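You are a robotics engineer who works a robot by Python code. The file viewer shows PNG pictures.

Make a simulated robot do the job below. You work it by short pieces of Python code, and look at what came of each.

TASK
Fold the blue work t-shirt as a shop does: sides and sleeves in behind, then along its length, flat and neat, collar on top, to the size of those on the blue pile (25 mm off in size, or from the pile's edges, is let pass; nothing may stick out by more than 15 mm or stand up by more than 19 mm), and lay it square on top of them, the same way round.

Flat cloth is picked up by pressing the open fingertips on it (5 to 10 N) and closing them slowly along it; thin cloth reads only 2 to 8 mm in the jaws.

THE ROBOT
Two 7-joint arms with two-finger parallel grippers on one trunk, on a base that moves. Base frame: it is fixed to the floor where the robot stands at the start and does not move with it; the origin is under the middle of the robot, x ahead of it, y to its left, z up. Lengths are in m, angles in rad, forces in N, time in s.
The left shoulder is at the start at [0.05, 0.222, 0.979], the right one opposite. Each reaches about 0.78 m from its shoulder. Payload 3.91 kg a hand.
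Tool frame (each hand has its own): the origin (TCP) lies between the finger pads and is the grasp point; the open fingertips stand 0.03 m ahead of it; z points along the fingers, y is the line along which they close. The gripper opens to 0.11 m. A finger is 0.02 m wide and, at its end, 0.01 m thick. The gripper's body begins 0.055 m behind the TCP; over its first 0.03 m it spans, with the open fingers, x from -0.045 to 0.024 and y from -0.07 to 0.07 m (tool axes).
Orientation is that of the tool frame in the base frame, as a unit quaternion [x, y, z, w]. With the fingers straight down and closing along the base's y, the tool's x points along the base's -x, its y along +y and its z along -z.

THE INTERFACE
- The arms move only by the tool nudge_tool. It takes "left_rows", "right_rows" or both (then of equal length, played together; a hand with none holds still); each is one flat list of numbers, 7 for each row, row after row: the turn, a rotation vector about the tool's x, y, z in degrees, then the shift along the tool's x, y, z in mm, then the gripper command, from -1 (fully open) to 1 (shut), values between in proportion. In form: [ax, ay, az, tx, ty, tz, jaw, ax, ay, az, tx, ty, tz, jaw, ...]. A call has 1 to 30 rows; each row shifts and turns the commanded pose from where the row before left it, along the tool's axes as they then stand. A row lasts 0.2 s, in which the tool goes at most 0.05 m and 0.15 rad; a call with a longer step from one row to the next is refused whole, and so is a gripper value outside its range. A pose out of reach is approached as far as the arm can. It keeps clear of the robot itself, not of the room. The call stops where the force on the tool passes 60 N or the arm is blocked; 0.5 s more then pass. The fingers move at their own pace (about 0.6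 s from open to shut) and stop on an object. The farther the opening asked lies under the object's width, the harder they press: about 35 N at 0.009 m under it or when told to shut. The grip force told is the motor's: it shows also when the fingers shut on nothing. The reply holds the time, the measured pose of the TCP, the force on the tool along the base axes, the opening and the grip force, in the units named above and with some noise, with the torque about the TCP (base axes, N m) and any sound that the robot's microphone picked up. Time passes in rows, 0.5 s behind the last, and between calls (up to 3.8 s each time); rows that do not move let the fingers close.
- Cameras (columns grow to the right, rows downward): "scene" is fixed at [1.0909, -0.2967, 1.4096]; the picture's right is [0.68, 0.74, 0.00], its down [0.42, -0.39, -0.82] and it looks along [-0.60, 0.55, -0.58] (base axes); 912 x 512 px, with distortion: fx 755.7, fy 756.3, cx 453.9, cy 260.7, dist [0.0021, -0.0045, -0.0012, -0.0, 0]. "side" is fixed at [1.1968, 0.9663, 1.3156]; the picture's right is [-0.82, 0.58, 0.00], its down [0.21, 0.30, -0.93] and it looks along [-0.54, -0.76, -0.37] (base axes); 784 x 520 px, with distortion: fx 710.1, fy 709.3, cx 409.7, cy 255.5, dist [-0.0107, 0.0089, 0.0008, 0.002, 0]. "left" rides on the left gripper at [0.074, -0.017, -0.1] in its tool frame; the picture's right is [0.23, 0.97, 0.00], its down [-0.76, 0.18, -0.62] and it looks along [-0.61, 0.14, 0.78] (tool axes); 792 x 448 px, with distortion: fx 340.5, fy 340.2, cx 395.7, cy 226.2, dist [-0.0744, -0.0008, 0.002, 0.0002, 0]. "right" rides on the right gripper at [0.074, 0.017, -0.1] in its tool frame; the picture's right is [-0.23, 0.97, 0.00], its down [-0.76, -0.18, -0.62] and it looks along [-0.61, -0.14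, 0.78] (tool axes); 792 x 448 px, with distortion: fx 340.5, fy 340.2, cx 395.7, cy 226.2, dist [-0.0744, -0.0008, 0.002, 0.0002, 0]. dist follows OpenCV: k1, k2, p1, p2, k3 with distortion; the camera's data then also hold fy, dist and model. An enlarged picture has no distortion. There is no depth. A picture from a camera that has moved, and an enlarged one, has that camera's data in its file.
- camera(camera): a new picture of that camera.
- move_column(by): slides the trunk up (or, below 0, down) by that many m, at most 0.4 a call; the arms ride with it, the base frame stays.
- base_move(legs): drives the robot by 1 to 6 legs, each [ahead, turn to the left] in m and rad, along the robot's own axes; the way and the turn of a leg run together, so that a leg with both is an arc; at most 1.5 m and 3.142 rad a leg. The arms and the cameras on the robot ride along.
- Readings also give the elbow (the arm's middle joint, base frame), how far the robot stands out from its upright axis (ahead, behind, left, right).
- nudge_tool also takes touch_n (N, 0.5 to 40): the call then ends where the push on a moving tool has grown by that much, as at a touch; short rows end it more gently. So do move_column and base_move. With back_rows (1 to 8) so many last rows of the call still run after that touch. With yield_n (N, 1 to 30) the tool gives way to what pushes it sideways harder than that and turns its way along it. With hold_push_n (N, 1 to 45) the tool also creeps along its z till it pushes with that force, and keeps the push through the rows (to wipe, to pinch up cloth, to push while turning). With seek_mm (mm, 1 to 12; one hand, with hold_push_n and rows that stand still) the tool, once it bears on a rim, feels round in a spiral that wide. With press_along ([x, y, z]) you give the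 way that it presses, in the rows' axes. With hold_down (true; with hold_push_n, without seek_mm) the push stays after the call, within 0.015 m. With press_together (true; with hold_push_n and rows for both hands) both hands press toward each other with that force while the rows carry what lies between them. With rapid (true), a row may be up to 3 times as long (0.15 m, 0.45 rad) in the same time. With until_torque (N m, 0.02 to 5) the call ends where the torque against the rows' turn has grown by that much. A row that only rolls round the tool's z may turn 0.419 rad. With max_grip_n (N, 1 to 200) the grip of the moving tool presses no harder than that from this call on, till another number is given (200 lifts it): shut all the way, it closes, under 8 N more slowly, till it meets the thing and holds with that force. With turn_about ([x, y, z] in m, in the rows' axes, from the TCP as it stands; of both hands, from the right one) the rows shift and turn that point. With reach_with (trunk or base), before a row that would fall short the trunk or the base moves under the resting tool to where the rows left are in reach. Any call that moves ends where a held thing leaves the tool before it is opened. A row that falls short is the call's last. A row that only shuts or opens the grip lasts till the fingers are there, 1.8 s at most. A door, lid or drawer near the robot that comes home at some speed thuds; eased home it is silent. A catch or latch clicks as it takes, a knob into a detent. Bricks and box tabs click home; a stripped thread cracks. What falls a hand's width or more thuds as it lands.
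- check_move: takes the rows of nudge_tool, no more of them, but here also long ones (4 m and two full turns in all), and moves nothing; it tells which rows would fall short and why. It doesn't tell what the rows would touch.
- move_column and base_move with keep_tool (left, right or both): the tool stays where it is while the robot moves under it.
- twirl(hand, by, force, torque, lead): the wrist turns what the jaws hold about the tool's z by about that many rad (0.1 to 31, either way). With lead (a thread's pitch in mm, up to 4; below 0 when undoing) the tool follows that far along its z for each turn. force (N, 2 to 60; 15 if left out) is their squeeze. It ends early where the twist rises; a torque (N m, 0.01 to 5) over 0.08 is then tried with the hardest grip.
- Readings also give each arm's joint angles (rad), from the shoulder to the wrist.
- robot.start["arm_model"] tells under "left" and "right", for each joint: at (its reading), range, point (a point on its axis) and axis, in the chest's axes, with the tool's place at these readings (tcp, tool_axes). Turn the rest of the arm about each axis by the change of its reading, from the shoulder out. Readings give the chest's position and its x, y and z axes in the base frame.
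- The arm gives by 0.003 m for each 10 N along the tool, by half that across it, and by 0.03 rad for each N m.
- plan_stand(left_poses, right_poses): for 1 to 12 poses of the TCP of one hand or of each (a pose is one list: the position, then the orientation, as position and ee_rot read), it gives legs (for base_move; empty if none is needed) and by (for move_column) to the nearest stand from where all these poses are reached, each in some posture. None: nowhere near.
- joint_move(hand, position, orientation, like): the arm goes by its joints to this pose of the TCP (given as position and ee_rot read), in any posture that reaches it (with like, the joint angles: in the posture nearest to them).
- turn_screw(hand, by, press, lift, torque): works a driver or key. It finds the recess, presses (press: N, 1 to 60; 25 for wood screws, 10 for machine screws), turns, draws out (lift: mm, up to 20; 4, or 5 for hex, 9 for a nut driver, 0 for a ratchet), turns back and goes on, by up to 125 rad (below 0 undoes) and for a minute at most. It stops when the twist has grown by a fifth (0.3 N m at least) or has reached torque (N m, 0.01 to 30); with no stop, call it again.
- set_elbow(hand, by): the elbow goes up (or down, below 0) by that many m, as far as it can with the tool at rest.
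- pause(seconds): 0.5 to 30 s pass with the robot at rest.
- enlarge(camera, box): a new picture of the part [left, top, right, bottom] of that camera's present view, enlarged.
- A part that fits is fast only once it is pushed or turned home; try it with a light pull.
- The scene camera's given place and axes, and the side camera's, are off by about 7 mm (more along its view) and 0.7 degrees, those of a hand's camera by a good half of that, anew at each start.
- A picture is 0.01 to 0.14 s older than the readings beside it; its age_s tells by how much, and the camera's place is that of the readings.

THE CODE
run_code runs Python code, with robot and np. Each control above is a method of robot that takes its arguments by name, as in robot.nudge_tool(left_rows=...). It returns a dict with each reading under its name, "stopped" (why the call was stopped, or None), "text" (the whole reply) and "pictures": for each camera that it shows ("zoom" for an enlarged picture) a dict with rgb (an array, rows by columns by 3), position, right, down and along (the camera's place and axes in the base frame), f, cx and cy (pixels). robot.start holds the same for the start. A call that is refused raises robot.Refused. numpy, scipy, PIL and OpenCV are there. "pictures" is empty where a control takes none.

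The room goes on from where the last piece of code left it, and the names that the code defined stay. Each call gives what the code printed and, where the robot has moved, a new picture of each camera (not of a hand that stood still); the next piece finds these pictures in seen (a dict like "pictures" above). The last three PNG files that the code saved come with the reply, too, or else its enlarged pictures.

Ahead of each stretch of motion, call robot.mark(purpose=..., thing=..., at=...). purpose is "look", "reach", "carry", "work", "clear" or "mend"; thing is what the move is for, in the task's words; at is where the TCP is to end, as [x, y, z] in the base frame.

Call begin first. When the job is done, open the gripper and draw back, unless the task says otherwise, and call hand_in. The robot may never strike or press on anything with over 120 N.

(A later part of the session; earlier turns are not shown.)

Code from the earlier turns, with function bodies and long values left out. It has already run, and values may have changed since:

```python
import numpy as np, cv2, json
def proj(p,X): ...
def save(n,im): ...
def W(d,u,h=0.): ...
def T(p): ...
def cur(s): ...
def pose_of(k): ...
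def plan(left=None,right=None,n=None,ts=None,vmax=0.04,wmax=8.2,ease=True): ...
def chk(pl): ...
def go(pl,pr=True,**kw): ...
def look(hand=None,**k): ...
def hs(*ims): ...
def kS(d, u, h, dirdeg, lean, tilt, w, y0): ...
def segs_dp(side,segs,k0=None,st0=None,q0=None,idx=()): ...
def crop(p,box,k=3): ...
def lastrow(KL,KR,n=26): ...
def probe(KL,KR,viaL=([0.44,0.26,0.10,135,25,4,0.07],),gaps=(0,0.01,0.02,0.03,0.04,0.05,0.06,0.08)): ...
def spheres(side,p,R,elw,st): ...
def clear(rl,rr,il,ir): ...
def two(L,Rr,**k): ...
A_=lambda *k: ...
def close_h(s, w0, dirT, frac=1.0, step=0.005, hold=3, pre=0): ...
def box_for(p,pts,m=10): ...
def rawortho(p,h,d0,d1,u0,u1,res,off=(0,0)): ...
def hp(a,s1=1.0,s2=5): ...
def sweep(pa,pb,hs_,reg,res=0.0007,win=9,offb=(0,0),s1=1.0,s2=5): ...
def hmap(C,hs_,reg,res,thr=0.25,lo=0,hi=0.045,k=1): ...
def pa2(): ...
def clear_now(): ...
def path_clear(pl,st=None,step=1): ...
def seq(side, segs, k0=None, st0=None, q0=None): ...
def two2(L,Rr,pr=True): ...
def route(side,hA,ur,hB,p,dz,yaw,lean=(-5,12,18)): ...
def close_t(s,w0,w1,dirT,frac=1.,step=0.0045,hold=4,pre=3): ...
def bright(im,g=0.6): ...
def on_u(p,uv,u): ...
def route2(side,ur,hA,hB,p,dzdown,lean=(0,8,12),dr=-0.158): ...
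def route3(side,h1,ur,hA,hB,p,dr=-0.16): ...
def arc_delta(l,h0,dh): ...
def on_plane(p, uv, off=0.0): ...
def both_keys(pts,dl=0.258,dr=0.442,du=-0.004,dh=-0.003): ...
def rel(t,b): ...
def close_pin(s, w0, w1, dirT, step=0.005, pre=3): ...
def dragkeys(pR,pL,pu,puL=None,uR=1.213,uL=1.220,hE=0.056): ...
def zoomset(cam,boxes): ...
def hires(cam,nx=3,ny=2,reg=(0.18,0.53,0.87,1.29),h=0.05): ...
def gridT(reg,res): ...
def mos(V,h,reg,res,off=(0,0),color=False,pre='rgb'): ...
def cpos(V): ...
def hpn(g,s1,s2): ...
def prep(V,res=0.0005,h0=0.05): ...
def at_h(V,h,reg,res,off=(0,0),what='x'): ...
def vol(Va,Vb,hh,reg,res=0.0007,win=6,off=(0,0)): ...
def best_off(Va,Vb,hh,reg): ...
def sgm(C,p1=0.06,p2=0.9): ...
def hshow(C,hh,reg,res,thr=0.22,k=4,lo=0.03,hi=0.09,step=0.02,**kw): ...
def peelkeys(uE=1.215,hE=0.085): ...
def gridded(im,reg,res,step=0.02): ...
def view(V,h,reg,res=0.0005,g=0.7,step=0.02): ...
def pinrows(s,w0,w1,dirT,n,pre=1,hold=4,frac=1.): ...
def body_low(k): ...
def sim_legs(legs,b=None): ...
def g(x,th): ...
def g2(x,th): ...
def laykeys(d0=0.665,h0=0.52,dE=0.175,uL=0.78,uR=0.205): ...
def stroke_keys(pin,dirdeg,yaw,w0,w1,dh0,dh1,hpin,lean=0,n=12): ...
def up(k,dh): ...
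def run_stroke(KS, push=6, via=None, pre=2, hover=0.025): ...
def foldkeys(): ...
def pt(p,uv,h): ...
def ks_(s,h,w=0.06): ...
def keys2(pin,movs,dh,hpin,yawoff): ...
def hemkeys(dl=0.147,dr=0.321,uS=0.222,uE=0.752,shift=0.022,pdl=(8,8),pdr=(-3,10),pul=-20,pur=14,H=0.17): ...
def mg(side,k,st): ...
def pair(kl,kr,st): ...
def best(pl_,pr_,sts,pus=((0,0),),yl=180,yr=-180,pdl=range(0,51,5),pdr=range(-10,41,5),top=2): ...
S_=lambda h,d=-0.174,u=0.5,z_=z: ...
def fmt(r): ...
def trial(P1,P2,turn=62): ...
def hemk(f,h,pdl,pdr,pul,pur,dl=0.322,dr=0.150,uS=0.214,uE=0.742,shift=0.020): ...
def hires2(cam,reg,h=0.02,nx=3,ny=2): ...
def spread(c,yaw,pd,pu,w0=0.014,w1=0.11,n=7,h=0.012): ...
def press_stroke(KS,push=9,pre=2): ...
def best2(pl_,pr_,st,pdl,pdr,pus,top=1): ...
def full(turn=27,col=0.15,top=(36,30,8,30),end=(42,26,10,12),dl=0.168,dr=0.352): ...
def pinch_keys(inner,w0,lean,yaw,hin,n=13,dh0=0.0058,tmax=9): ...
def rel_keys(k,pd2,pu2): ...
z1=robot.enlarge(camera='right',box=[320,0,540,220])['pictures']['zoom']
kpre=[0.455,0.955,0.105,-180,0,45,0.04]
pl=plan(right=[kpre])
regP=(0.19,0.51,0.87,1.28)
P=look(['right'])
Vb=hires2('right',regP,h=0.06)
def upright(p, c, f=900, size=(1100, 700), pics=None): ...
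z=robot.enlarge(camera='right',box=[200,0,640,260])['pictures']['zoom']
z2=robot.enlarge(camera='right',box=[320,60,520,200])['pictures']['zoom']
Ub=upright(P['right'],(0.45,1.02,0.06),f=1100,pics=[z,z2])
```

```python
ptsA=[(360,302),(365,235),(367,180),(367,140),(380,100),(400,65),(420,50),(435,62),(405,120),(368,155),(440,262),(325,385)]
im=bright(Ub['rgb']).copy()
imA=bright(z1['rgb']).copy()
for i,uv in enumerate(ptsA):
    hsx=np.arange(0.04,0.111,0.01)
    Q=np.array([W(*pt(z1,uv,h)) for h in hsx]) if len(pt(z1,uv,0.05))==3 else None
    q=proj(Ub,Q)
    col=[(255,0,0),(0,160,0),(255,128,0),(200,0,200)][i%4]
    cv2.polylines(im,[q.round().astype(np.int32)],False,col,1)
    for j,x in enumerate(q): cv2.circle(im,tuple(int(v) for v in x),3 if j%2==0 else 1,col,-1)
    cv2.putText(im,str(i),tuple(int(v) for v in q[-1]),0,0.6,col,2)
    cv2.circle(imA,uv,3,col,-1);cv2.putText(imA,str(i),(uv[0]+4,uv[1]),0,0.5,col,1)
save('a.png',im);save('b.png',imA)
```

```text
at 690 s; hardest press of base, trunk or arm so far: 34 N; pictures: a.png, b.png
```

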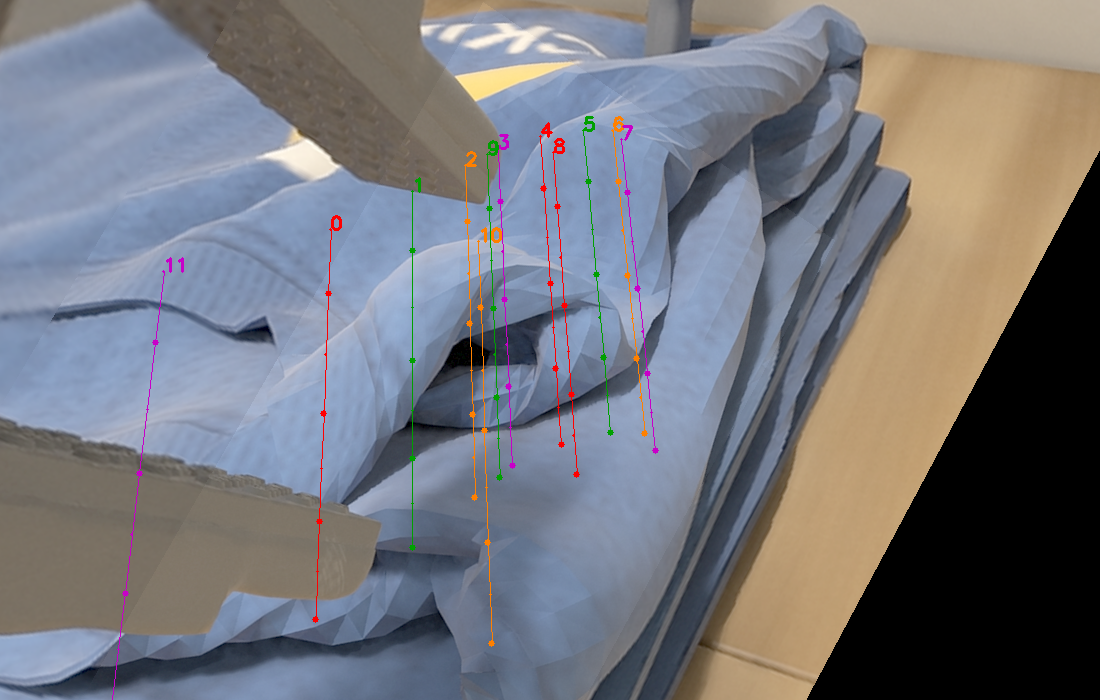

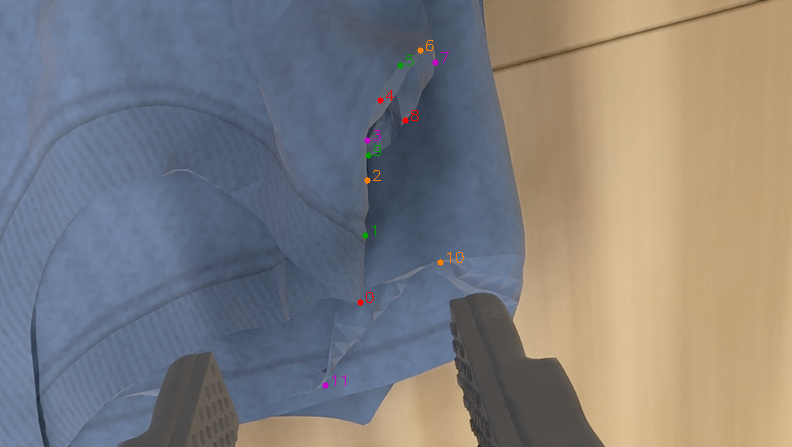

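```python
k1=[0.461,1.005,0.083,-180,0,52,0.044];k2=[0.458,1.035,0.073,-180,0,52,0.044]
pl=plan(right=[k1,k2],n=9);chk(pl);print(path_clear(pl)[-1],body_low(k2))
robot.mark(purpose='reach',thing='far shoulder of the blue work t-shirt',at=[float(x) for x in pose_of(k2)[0]])
r=go(pl)
P=look(['right'])
z=robot.enlarge(camera='right',box=[200,0,640,300])['pictures']['zoom']
U=upright(P['right'],(0.455,1.03,0.065),f=800,pics=[z])
save('a.png',bright(U['rgb']))
```

```text
check 9 every row is in reach
(0.174, 'body-fing') [0.413 0.925 0.07 ]
t 691.8 stopped None base [-0.125  0.873  7.58 ] chest z 1.1283
  left tip [0.3453 1.2124 0.0492] w 0.1091 g 0.0 F [-1.2, 0.7, 7.9] q [1.36, 0.855, -1.443, 1.354, -1.532, 1.445, 1.92]
  right tip [0.4574 1.0354 0.0734] w 0.0443 g 0.1 F [-1.2, 1.4, 2.1] q [1.356, 0.122, -1.583, 0.754, -0.86, 0.86, 0.394]
at 692 s; hardest press of base, trunk or arm so far: 34 N; pictures: scene, right, side, a.png
```

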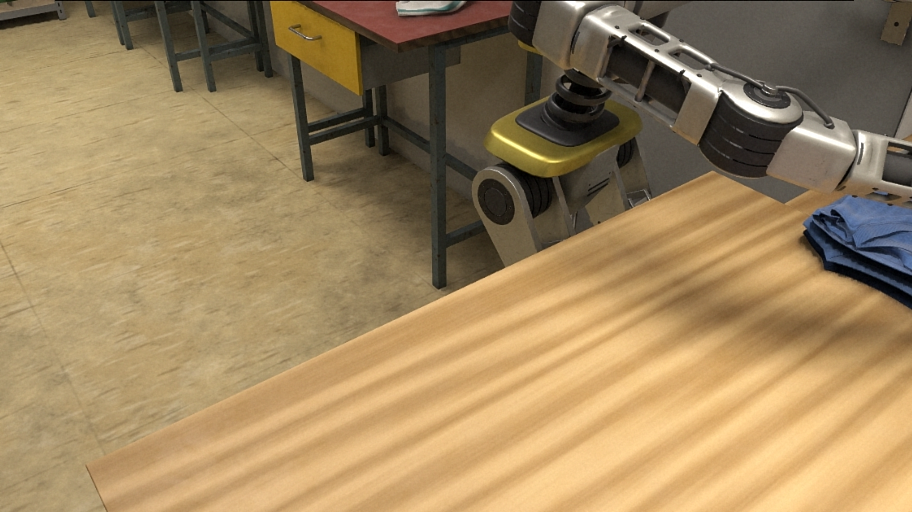

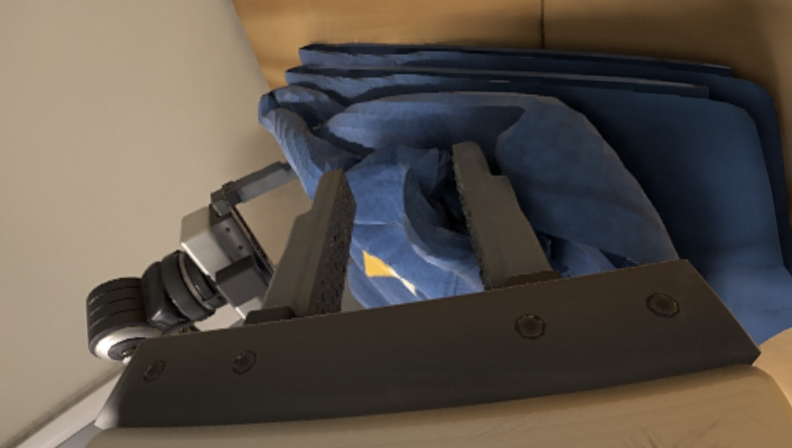

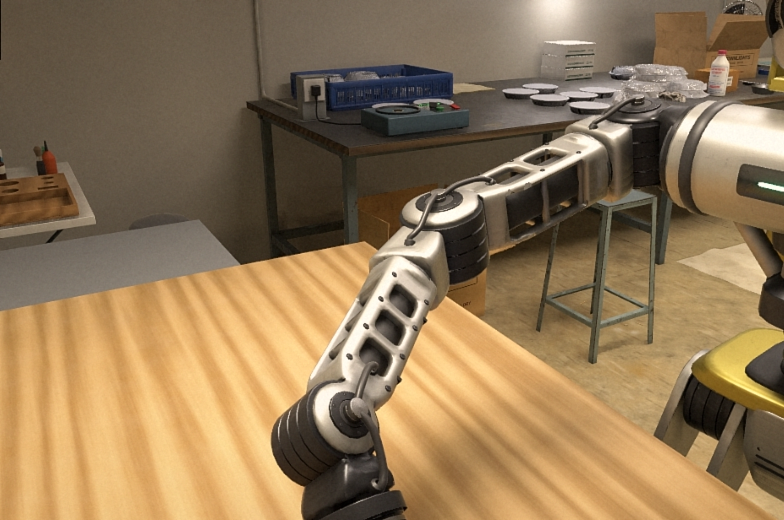

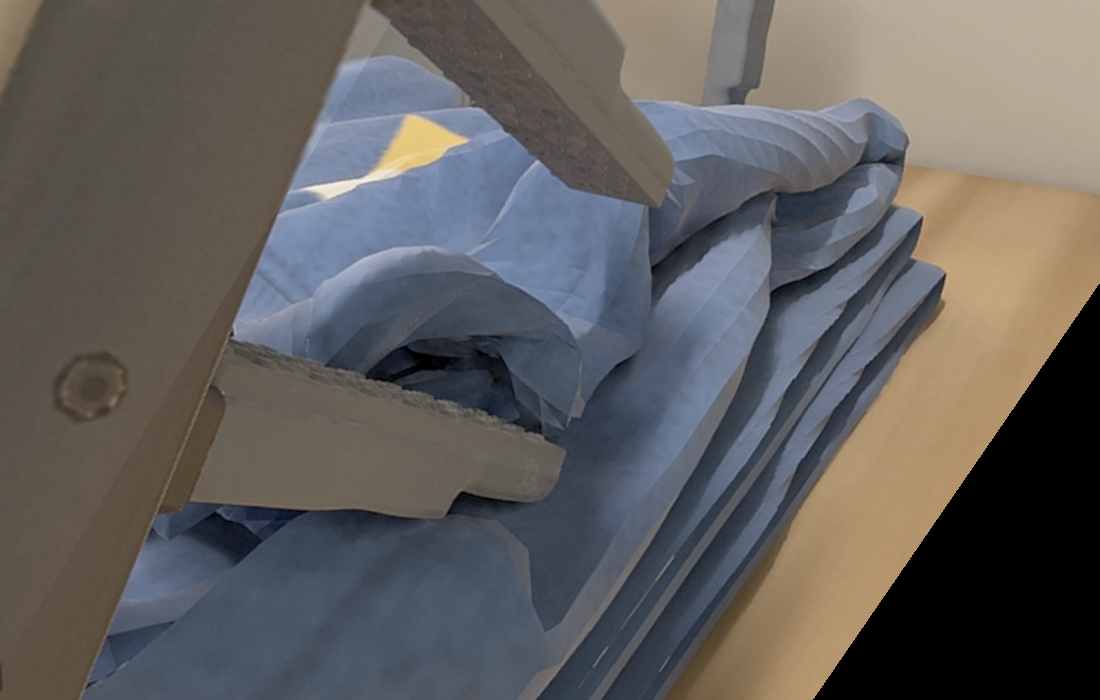

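```python
hA=[0.06,0.07,0.083,0.085,0.083,0.077,0.064,0.06,0.062,0.07,0.062,0.06]
PT=[pt(z1,uv,h) for uv,h in zip(ptsA,hA)]
print(np.array(PT))
im=bright(U['rgb']).copy()
for i,x in enumerate(PT):
    q=proj(U,W(*x))[0];cv2.circle(im,tuple(int(v) for v in q),4,(255,0,0),-1);cv2.putText(im,str(i),(int(q[0])+4,int(q[1])),0,0.6,(255,0,0),2)
p,R=cur('right')
for y,col in((-0.022,(0,255,0)),(0.022,(0,255,0)),(0,(255,255,0))):
    c=np.array([p+R@np.array([x,y,z_]) for x,z_ in((-0.01,-0.01),(-0.01,0.03),(0.01,0.03),(0.01,-0.01))])
    cv2.polylines(im,[proj(U,c).round().astype(np.int32)],False,col,1)
save('a.png',im);print(T(np.array(U['position'])),T(np.array(Ub['position'])))
```

```text
[[0.4367 0.9579 0.06  ]
 [0.4425 0.9794 0.07  ]
 [0.446  0.9948 0.083 ]
 [0.4479 1.0045 0.085 ]
 [0.453  1.0131 0.083 ]
 [0.4599 1.0204 0.077 ]
 [0.4668 1.024  0.064 ]
 [0.4709 1.0205 0.06  ]
 [0.46   1.0077 0.062 ]
 [0.4475 1.0009 0.07  ]
 [0.4642 0.9655 0.062 ]
 [0.419  0.932  0.06  ]]
[0.53040562 0.92275519 0.1402    ] [0.52811213 0.8511119  0.1849    ]
at 692 s; hardest press of base, trunk or arm so far: 34 N; pictures: a.png
```

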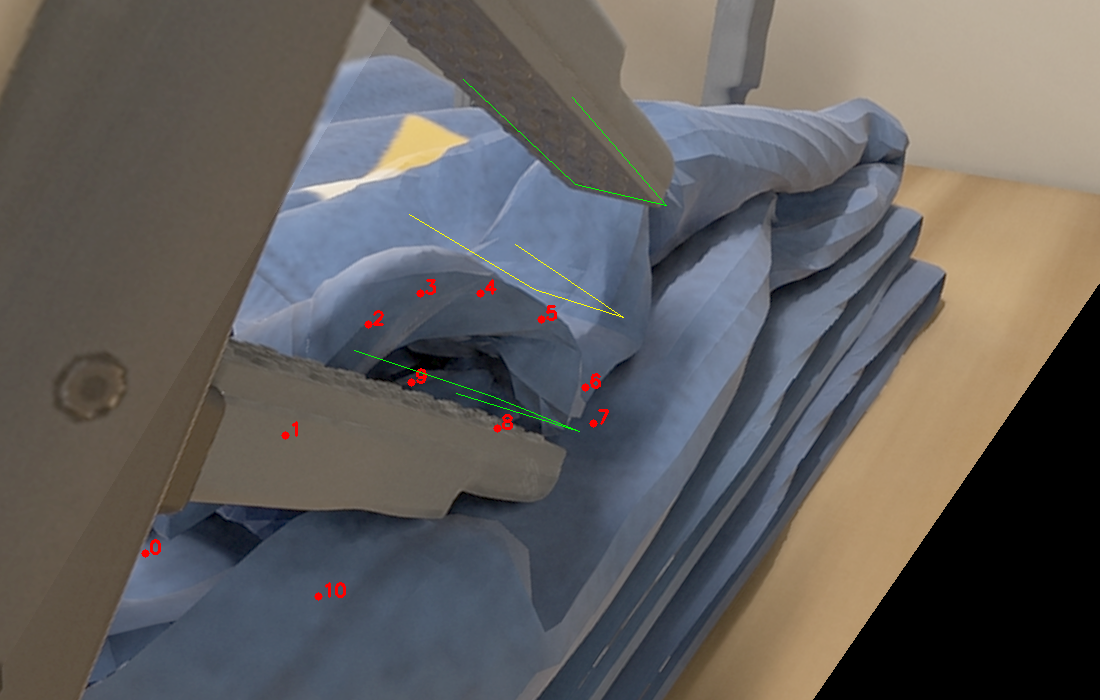

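```python
k3=[0.458,1.036,0.072,-180,0,52,0.0]
pl=plan(right=[k3],n=5)
pl['rows']['right']=np.vstack([pl['rows']['right'],[[0,0,0,0,0,0,1]]*2])
r=go(pl,max_grip_n=200)
P=look(['right'])
z=robot.enlarge(camera='right',box=[200,0,640,300])['pictures']['zoom']
U=upright(P['right'],(0.455,1.03,0.065),f=800,pics=[z])
save('a.png',bright(U['rgb']))
```

```text
t 693.3 stopped None base [-0.125  0.873  7.58 ] chest z 1.1283
  left tip [0.3453 1.2124 0.0491] w 0.1091 g 0.0 F [-1.3, 0.5, 8.2] q [1.36, 0.855, -1.443, 1.354, -1.532, 1.445, 1.92]
  right tip [0.458  1.0365 0.0717] w 0.0031 g 33.0 F [-1.8, 2.3, 2.2] q [1.347, 0.117, -1.573, 0.742, -0.857, 0.862, 0.368]
at 693 s; hardest press of base, trunk or arm so far: 34 N; pictures: scene, right, side, a.png
```

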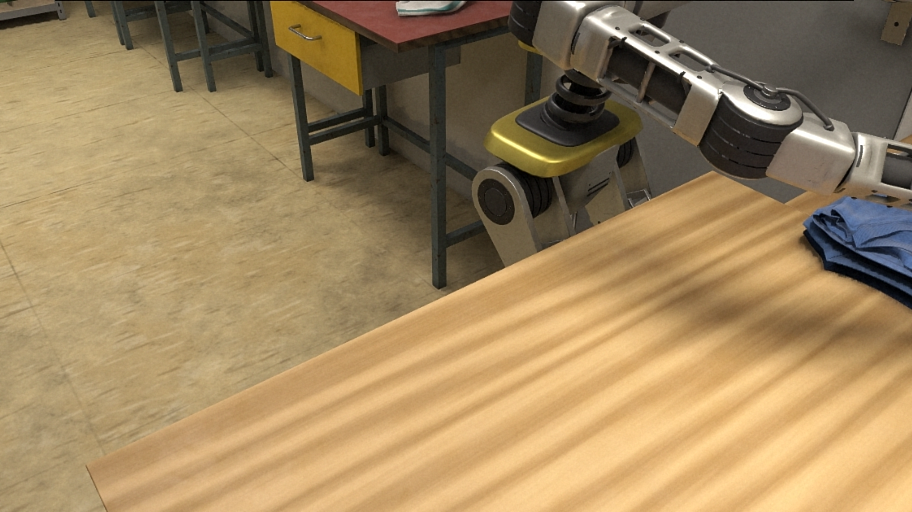

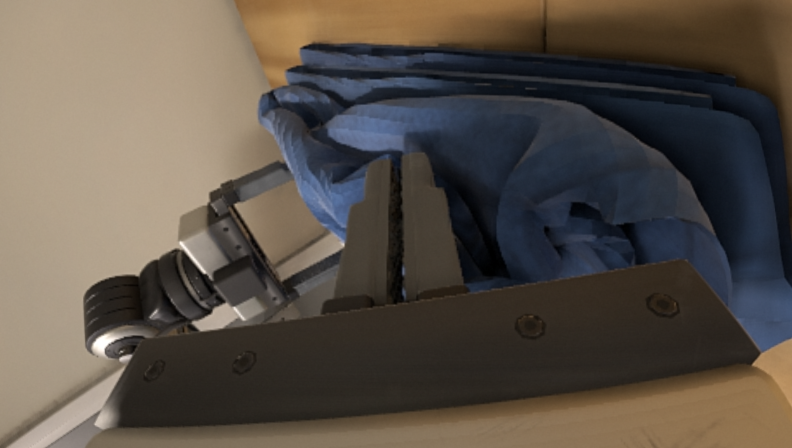

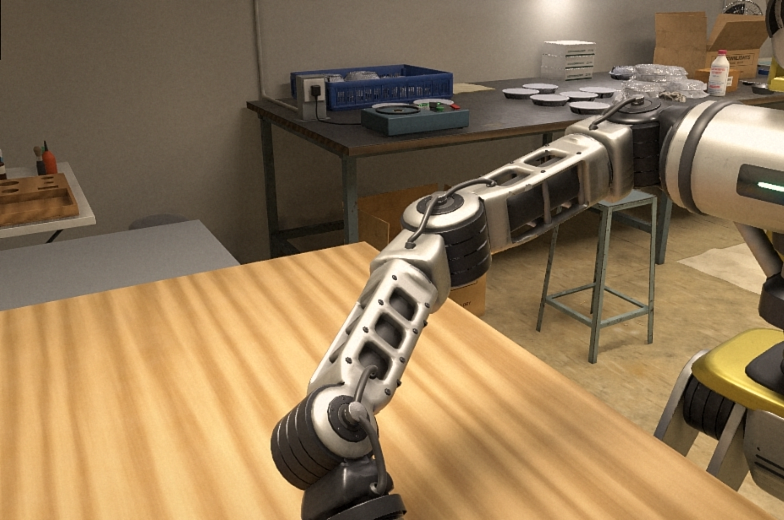

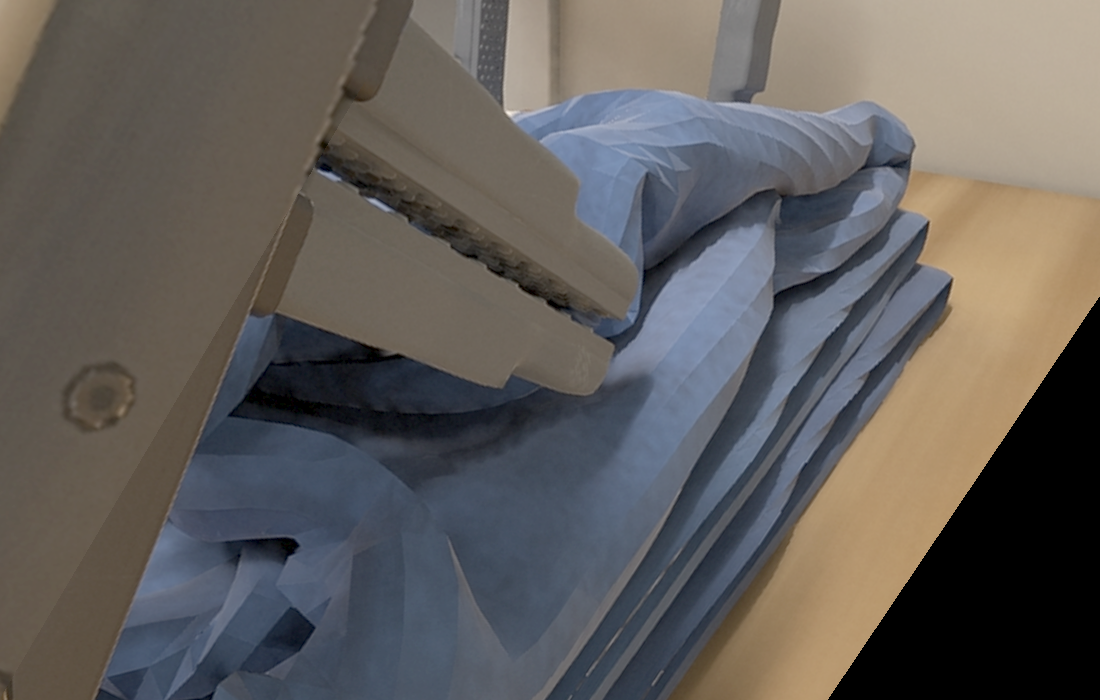

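```python
z=robot.enlarge(camera='right',box=[440,40,792,300])['pictures']['zoom']
U2=upright(P['right'],(0.46,0.975,0.055),f=600,pics=[z])
save('a.png',bright(U2['rgb']))
U3=upright(Vb['base'],(0.46,0.96,0.055),f=1000,pics=Vb['z'])
save('b.png',bright(U3['rgb']))
```

```text
at 693 s; hardest press of base, trunk or arm so far: 34 N; pictures: a.png, b.png
```

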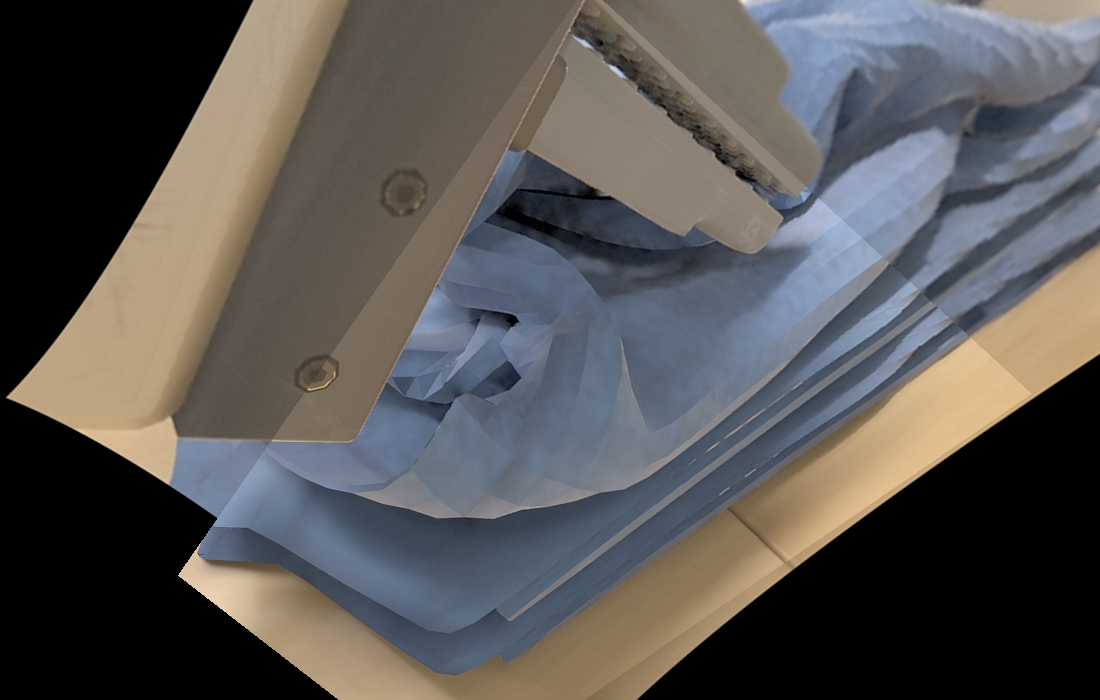

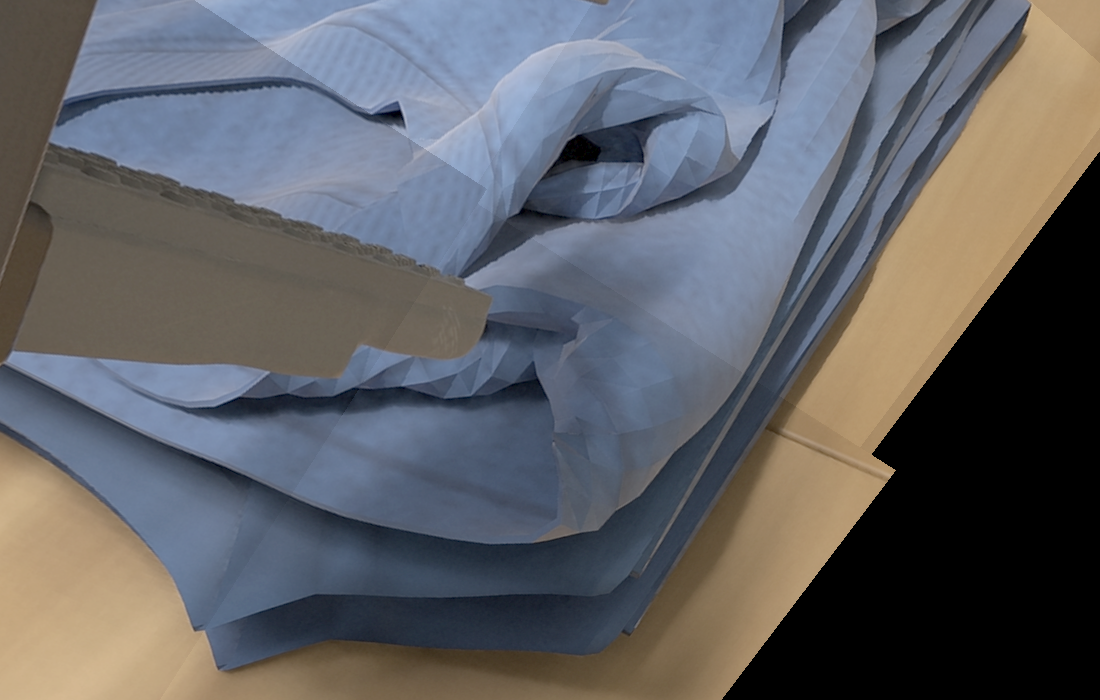

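```python
def kdir(d,u,h,psi,lean,w): return [d,u,h,-180+psi,-lean*np.sin(np.radians(psi)),lean*np.cos(np.radians(psi)),w]
ka=kdir(0.466,1.008,0.094,-7,53,0.0);kb=kdir(0.474,0.968,0.088,-18,54,0.0)
pl=plan(right=[ka,kb],n=10);chk(pl);print(path_clear(pl)[-1],body_low(kb))
robot.mark(purpose='mend',thing='far shoulder of the blue work t-shirt',at=[float(x) for x in pose_of(kb)[0]])
r=go(pl)
P=look(['right','left'])
z=robot.enlarge(camera='right',box=[200,0,640,300])['pictures']['zoom']
U=upright(P['right'],(0.455,1.0,0.065),f=800,pics=[z])
save('a.png',bright(U['rgb']));save('b.png',bright(P['left']['rgb']))
save('c.png',robot.enlarge(camera='scene',box=[780,150,912,320])['pictures']['zoom']['rgb'])
```

```text
check 10 every row is in reach
(0.175, 'body-fing') [0.397 0.877 0.081]
t 695.7 stopped None base [-0.125  0.873  7.58 ] chest z 1.1267
  left tip [0.3454 1.2124 0.0491] w 0.1094 g 0.1 F [-0.6, 0.8, 7.8] q [1.361, 0.855, -1.442, 1.356, -1.532, 1.449, 1.922]
  right tip [0.474  0.9672 0.0877] w 0.0031 g 32.9 F [-1.4, 4.1, 1.8] q [1.48, 0.435, -1.801, 1.232, -0.935, 0.452, 0.801]
at 696 s; hardest press of base, trunk or arm so far: 34 N; pictures: scene, right, side, a.png, b.png, c.png
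```

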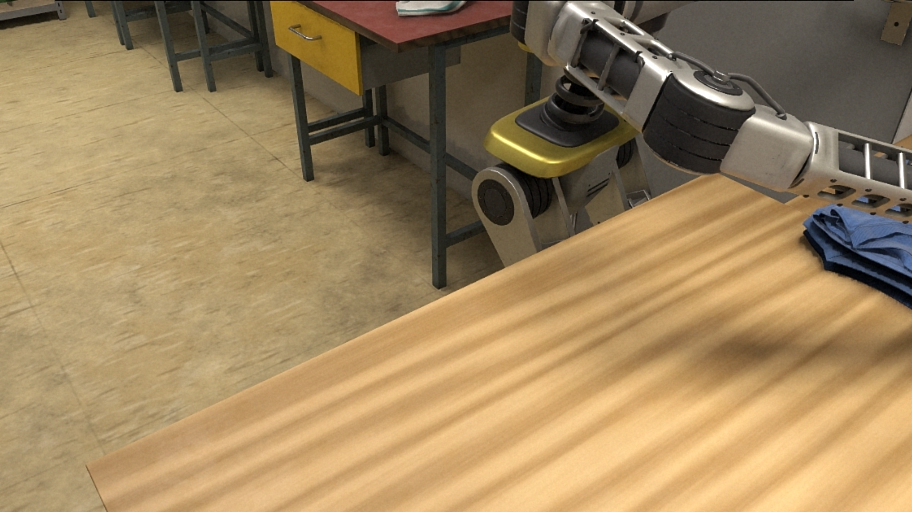

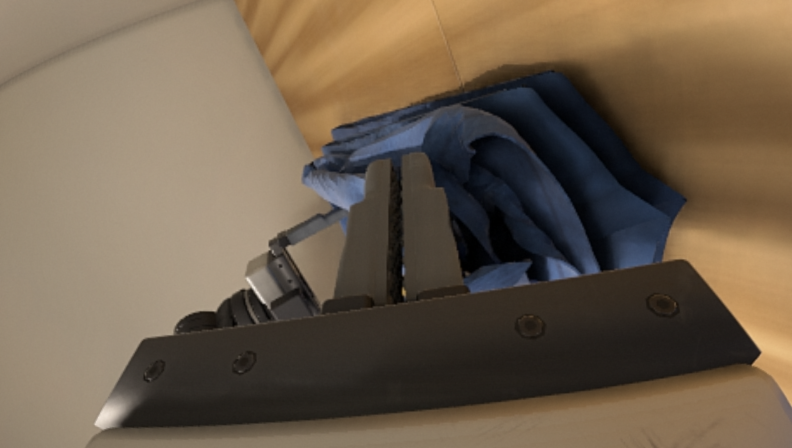

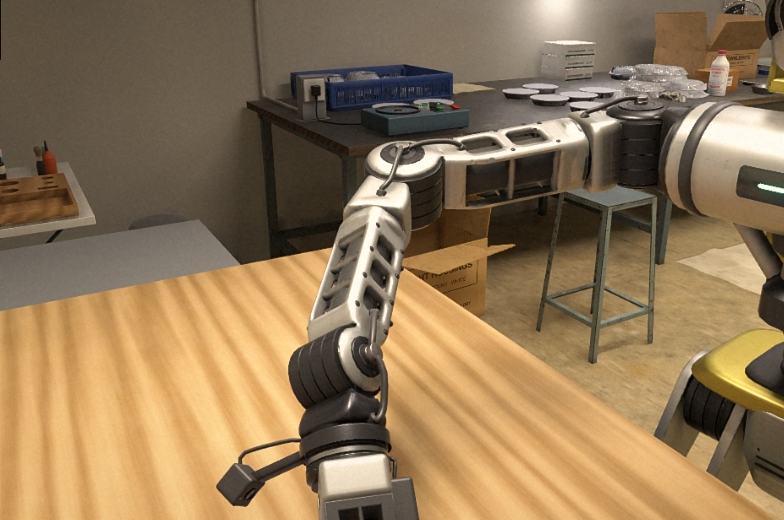

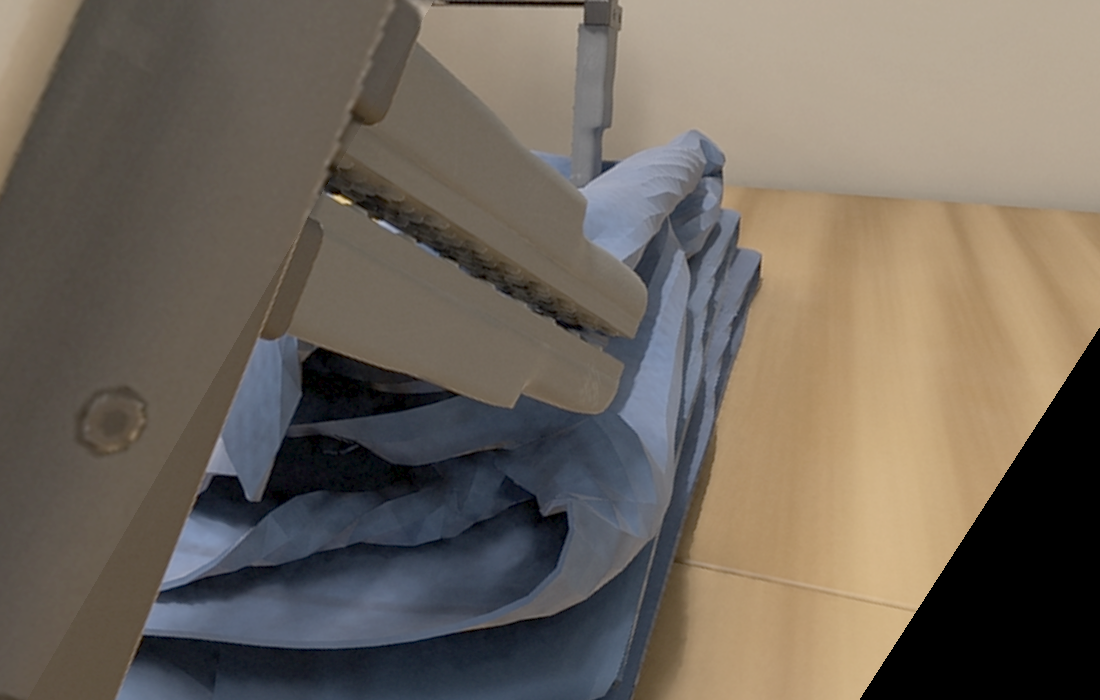

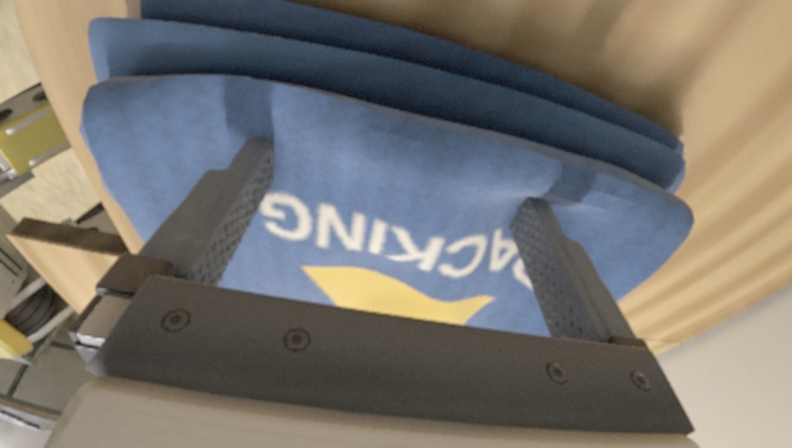

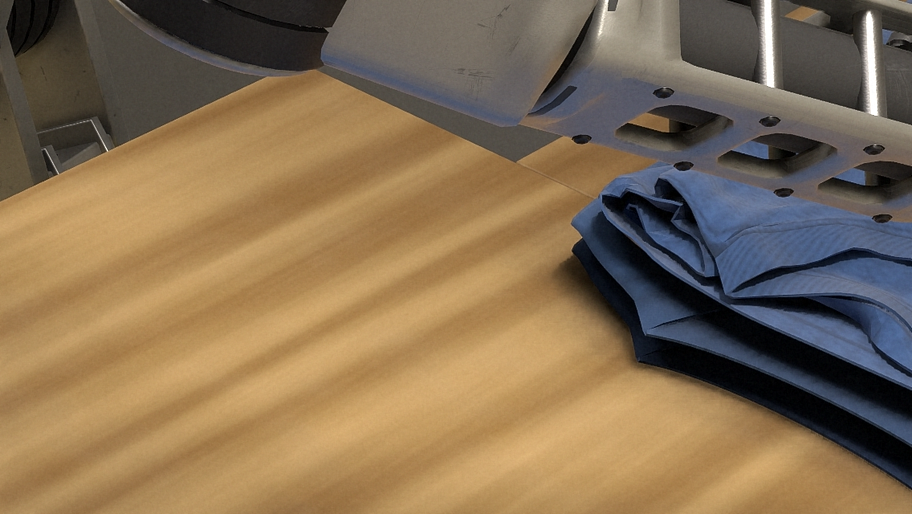

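```python
for h in (0.06,0.07,0.08,0.09): print(pt(U,(255,497),h),pt(U,(298,345),h+0.02))
kc=kdir(0.477,0.947,0.082,-20,56,0.0)
pl=plan(right=[kc],n=5);chk(pl);print(path_clear(pl)[-1],body_low(kc))
robot.mark(purpose='mend',thing='far shoulder of the blue work t-shirt',at=[float(x) for x in pose_of(kc)[0]])
r=go(pl)
P=look(['right','left'])
z=robot.enlarge(camera='right',box=[250,40,690,310])['pictures']['zoom']
U=upright(P['right'],(0.455,0.97,0.065),f=800,pics=[z])
save('a.png',bright(U['rgb']));save('b.png',bright(P['left']['rgb']))
save('c.png',robot.enlarge(camera='scene',box=[780,150,912,320])['pictures']['zoom']['rgb'])
```

```text
[0.4186 0.9341 0.06  ] [0.4154 0.9577 0.08  ]
[0.4285 0.9232 0.07  ] [0.4285 0.9404 0.09  ]
[0.4384 0.9123 0.08  ] [0.4417 0.9231 0.1   ]
[0.4483 0.9014 0.09  ] [0.4548 0.9057 0.11  ]
check 5 every row is in reach
(0.239, 'body-fing') [0.397 0.859 0.071]
t 697.1 stopped None base [-0.125  0.873  7.58 ] chest z 1.1267
  left tip [0.3453 1.2121 0.0491] w 0.1091 g 0.0 F [-0.4, 0.4, 7.4] q [1.361, 0.855, -1.442, 1.356, -1.531, 1.449, 1.92]
  right tip [0.4765 0.9475 0.0821] w 0.0031 g 32.9 F [-3.3, 4.6, 0.9] q [1.443, 0.503, -1.78, 1.281, -0.93, 0.401, 0.777]
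at 697 s; hardest press of base, trunk or arm so far: 34 N; pictures: scene, right, side, a.png, b.png, c.png
```

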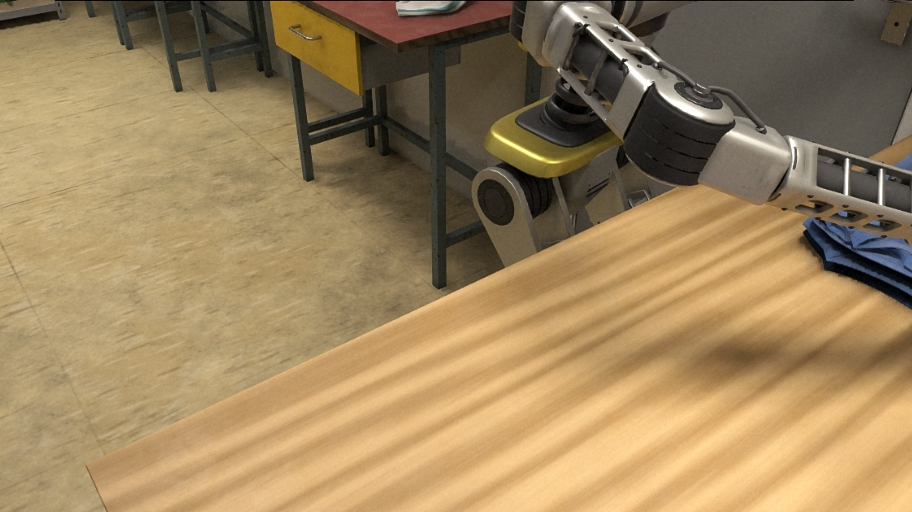

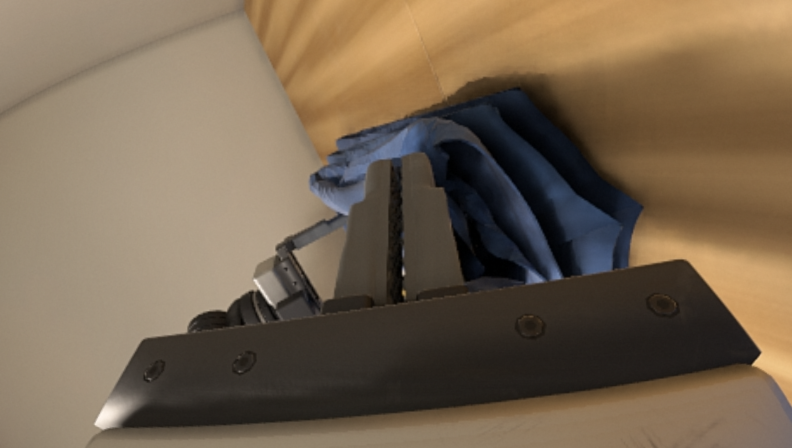

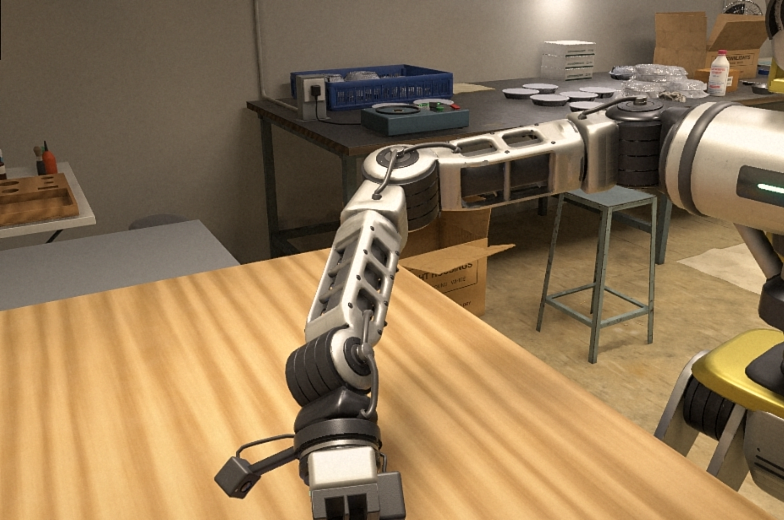

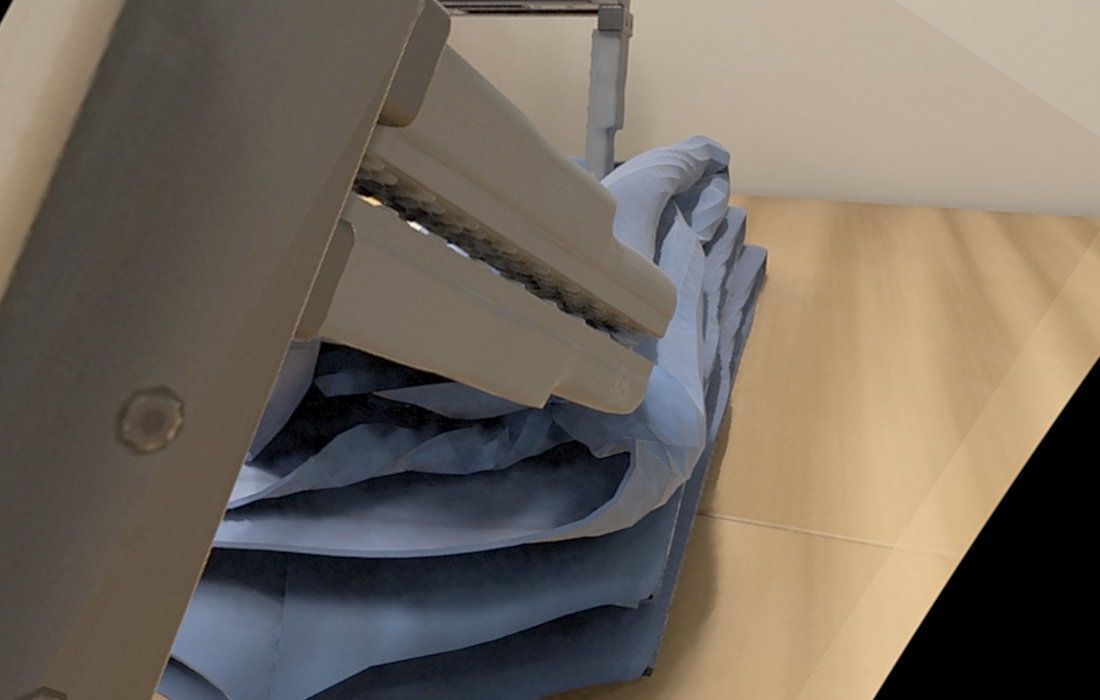

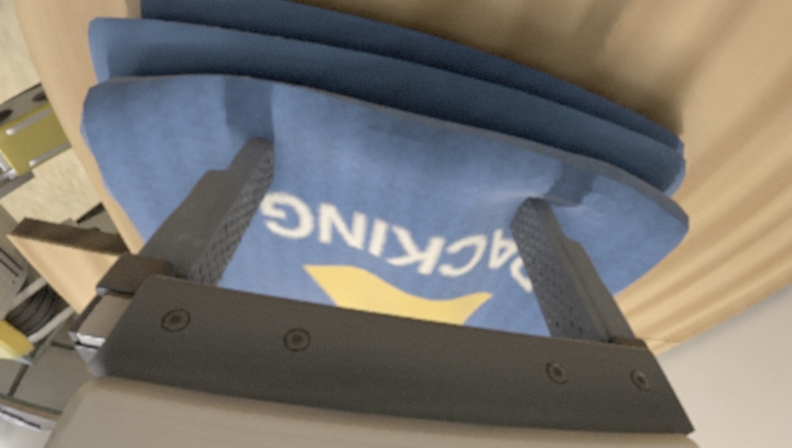

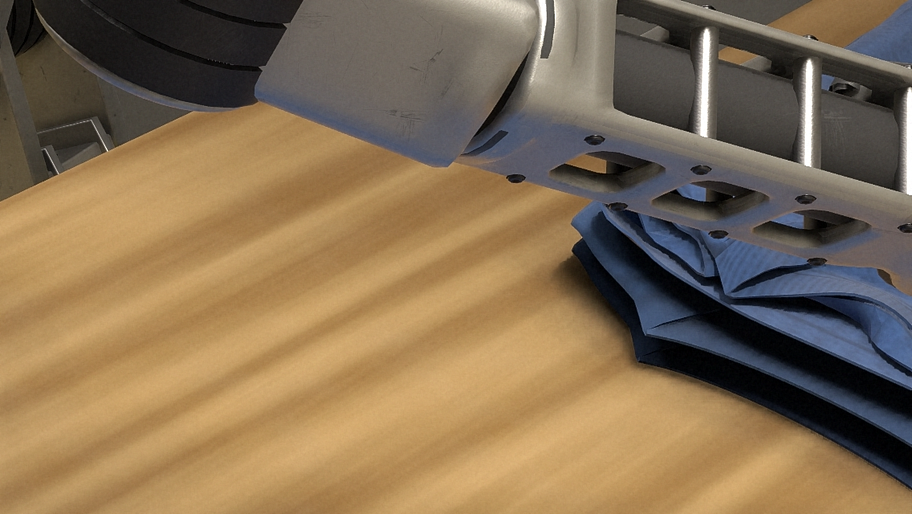

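```python
kd=kdir(0.477,0.950,0.066,-20,57,0.0)
pl=plan(right=[kd],n=4);print(body_low(kd))
robot.mark(purpose='mend',thing='far shoulder of the blue work t-shirt',at=[float(x) for x in pose_of(kd)[0]])
r=go(pl)
ke=kdir(0.4785,0.955,0.074,-20,57,0.024);kf=kdir(0.463,0.905,0.080,-20,55,0.03)
khov=[0.385,1.0,0.20,-90,0,20,0.03]
pl=plan(right=[ke],n=4)
robot.mark(purpose='clear',thing='far shoulder of the blue work t-shirt',at=[float(x) for x in pose_of(kf)[0]])
p2=plan(right=[ke,kf],n=10,ts=[0,0.45,1]);chk(p2)
r=go(p2)
P=look(['right'])
z=robot.enlarge(camera='right',box=[250,40,690,310])['pictures']['zoom']
U=upright(P['right'],(0.455,0.97,0.065),f=800,pics=[z])
save('a.png',bright(U['rgb']))
Vc=hires2('right',regP,h=0.06)
```

```text
[0.397 0.863 0.054]
t 698.7 stopped None base [-0.125  0.873  7.58 ] chest z 1.1268
  left tip [0.3453 1.2123 0.0491] w 0.1091 g 0.0 F [-0.5, 0.6, 7.6] q [1.361, 0.855, -1.442, 1.356, -1.532, 1.449, 1.92]
  right tip [0.4773 0.95   0.0666] w 0.0031 g 32.6 F [-2.5, 1.8, 1.1] q [1.382, 0.49, -1.742, 1.248, -0.923, 0.393, 0.71]
check 10 every row is in reach
t 701.0 stopped None base [-0.125  0.873  7.58 ] chest z 1.1268
  left tip [0.3453 1.2124 0.0491] w 0.1091 g 0.1 F [-0.6, 0.7, 7.7] q [1.361, 0.855, -1.442, 1.354, -1.532, 1.449, 1.92]
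  right tip [0.4628 0.9055 0.0793] w 0.0288 g 0.1 F [-0.7, 3.9, 0.2] q [1.461, 0.635, -1.803, 1.407, -0.949, 0.405, 0.773]
at 701 s; hardest press of base, trunk or arm so far: 34 N; pictures: scene, right, side, a.png
```

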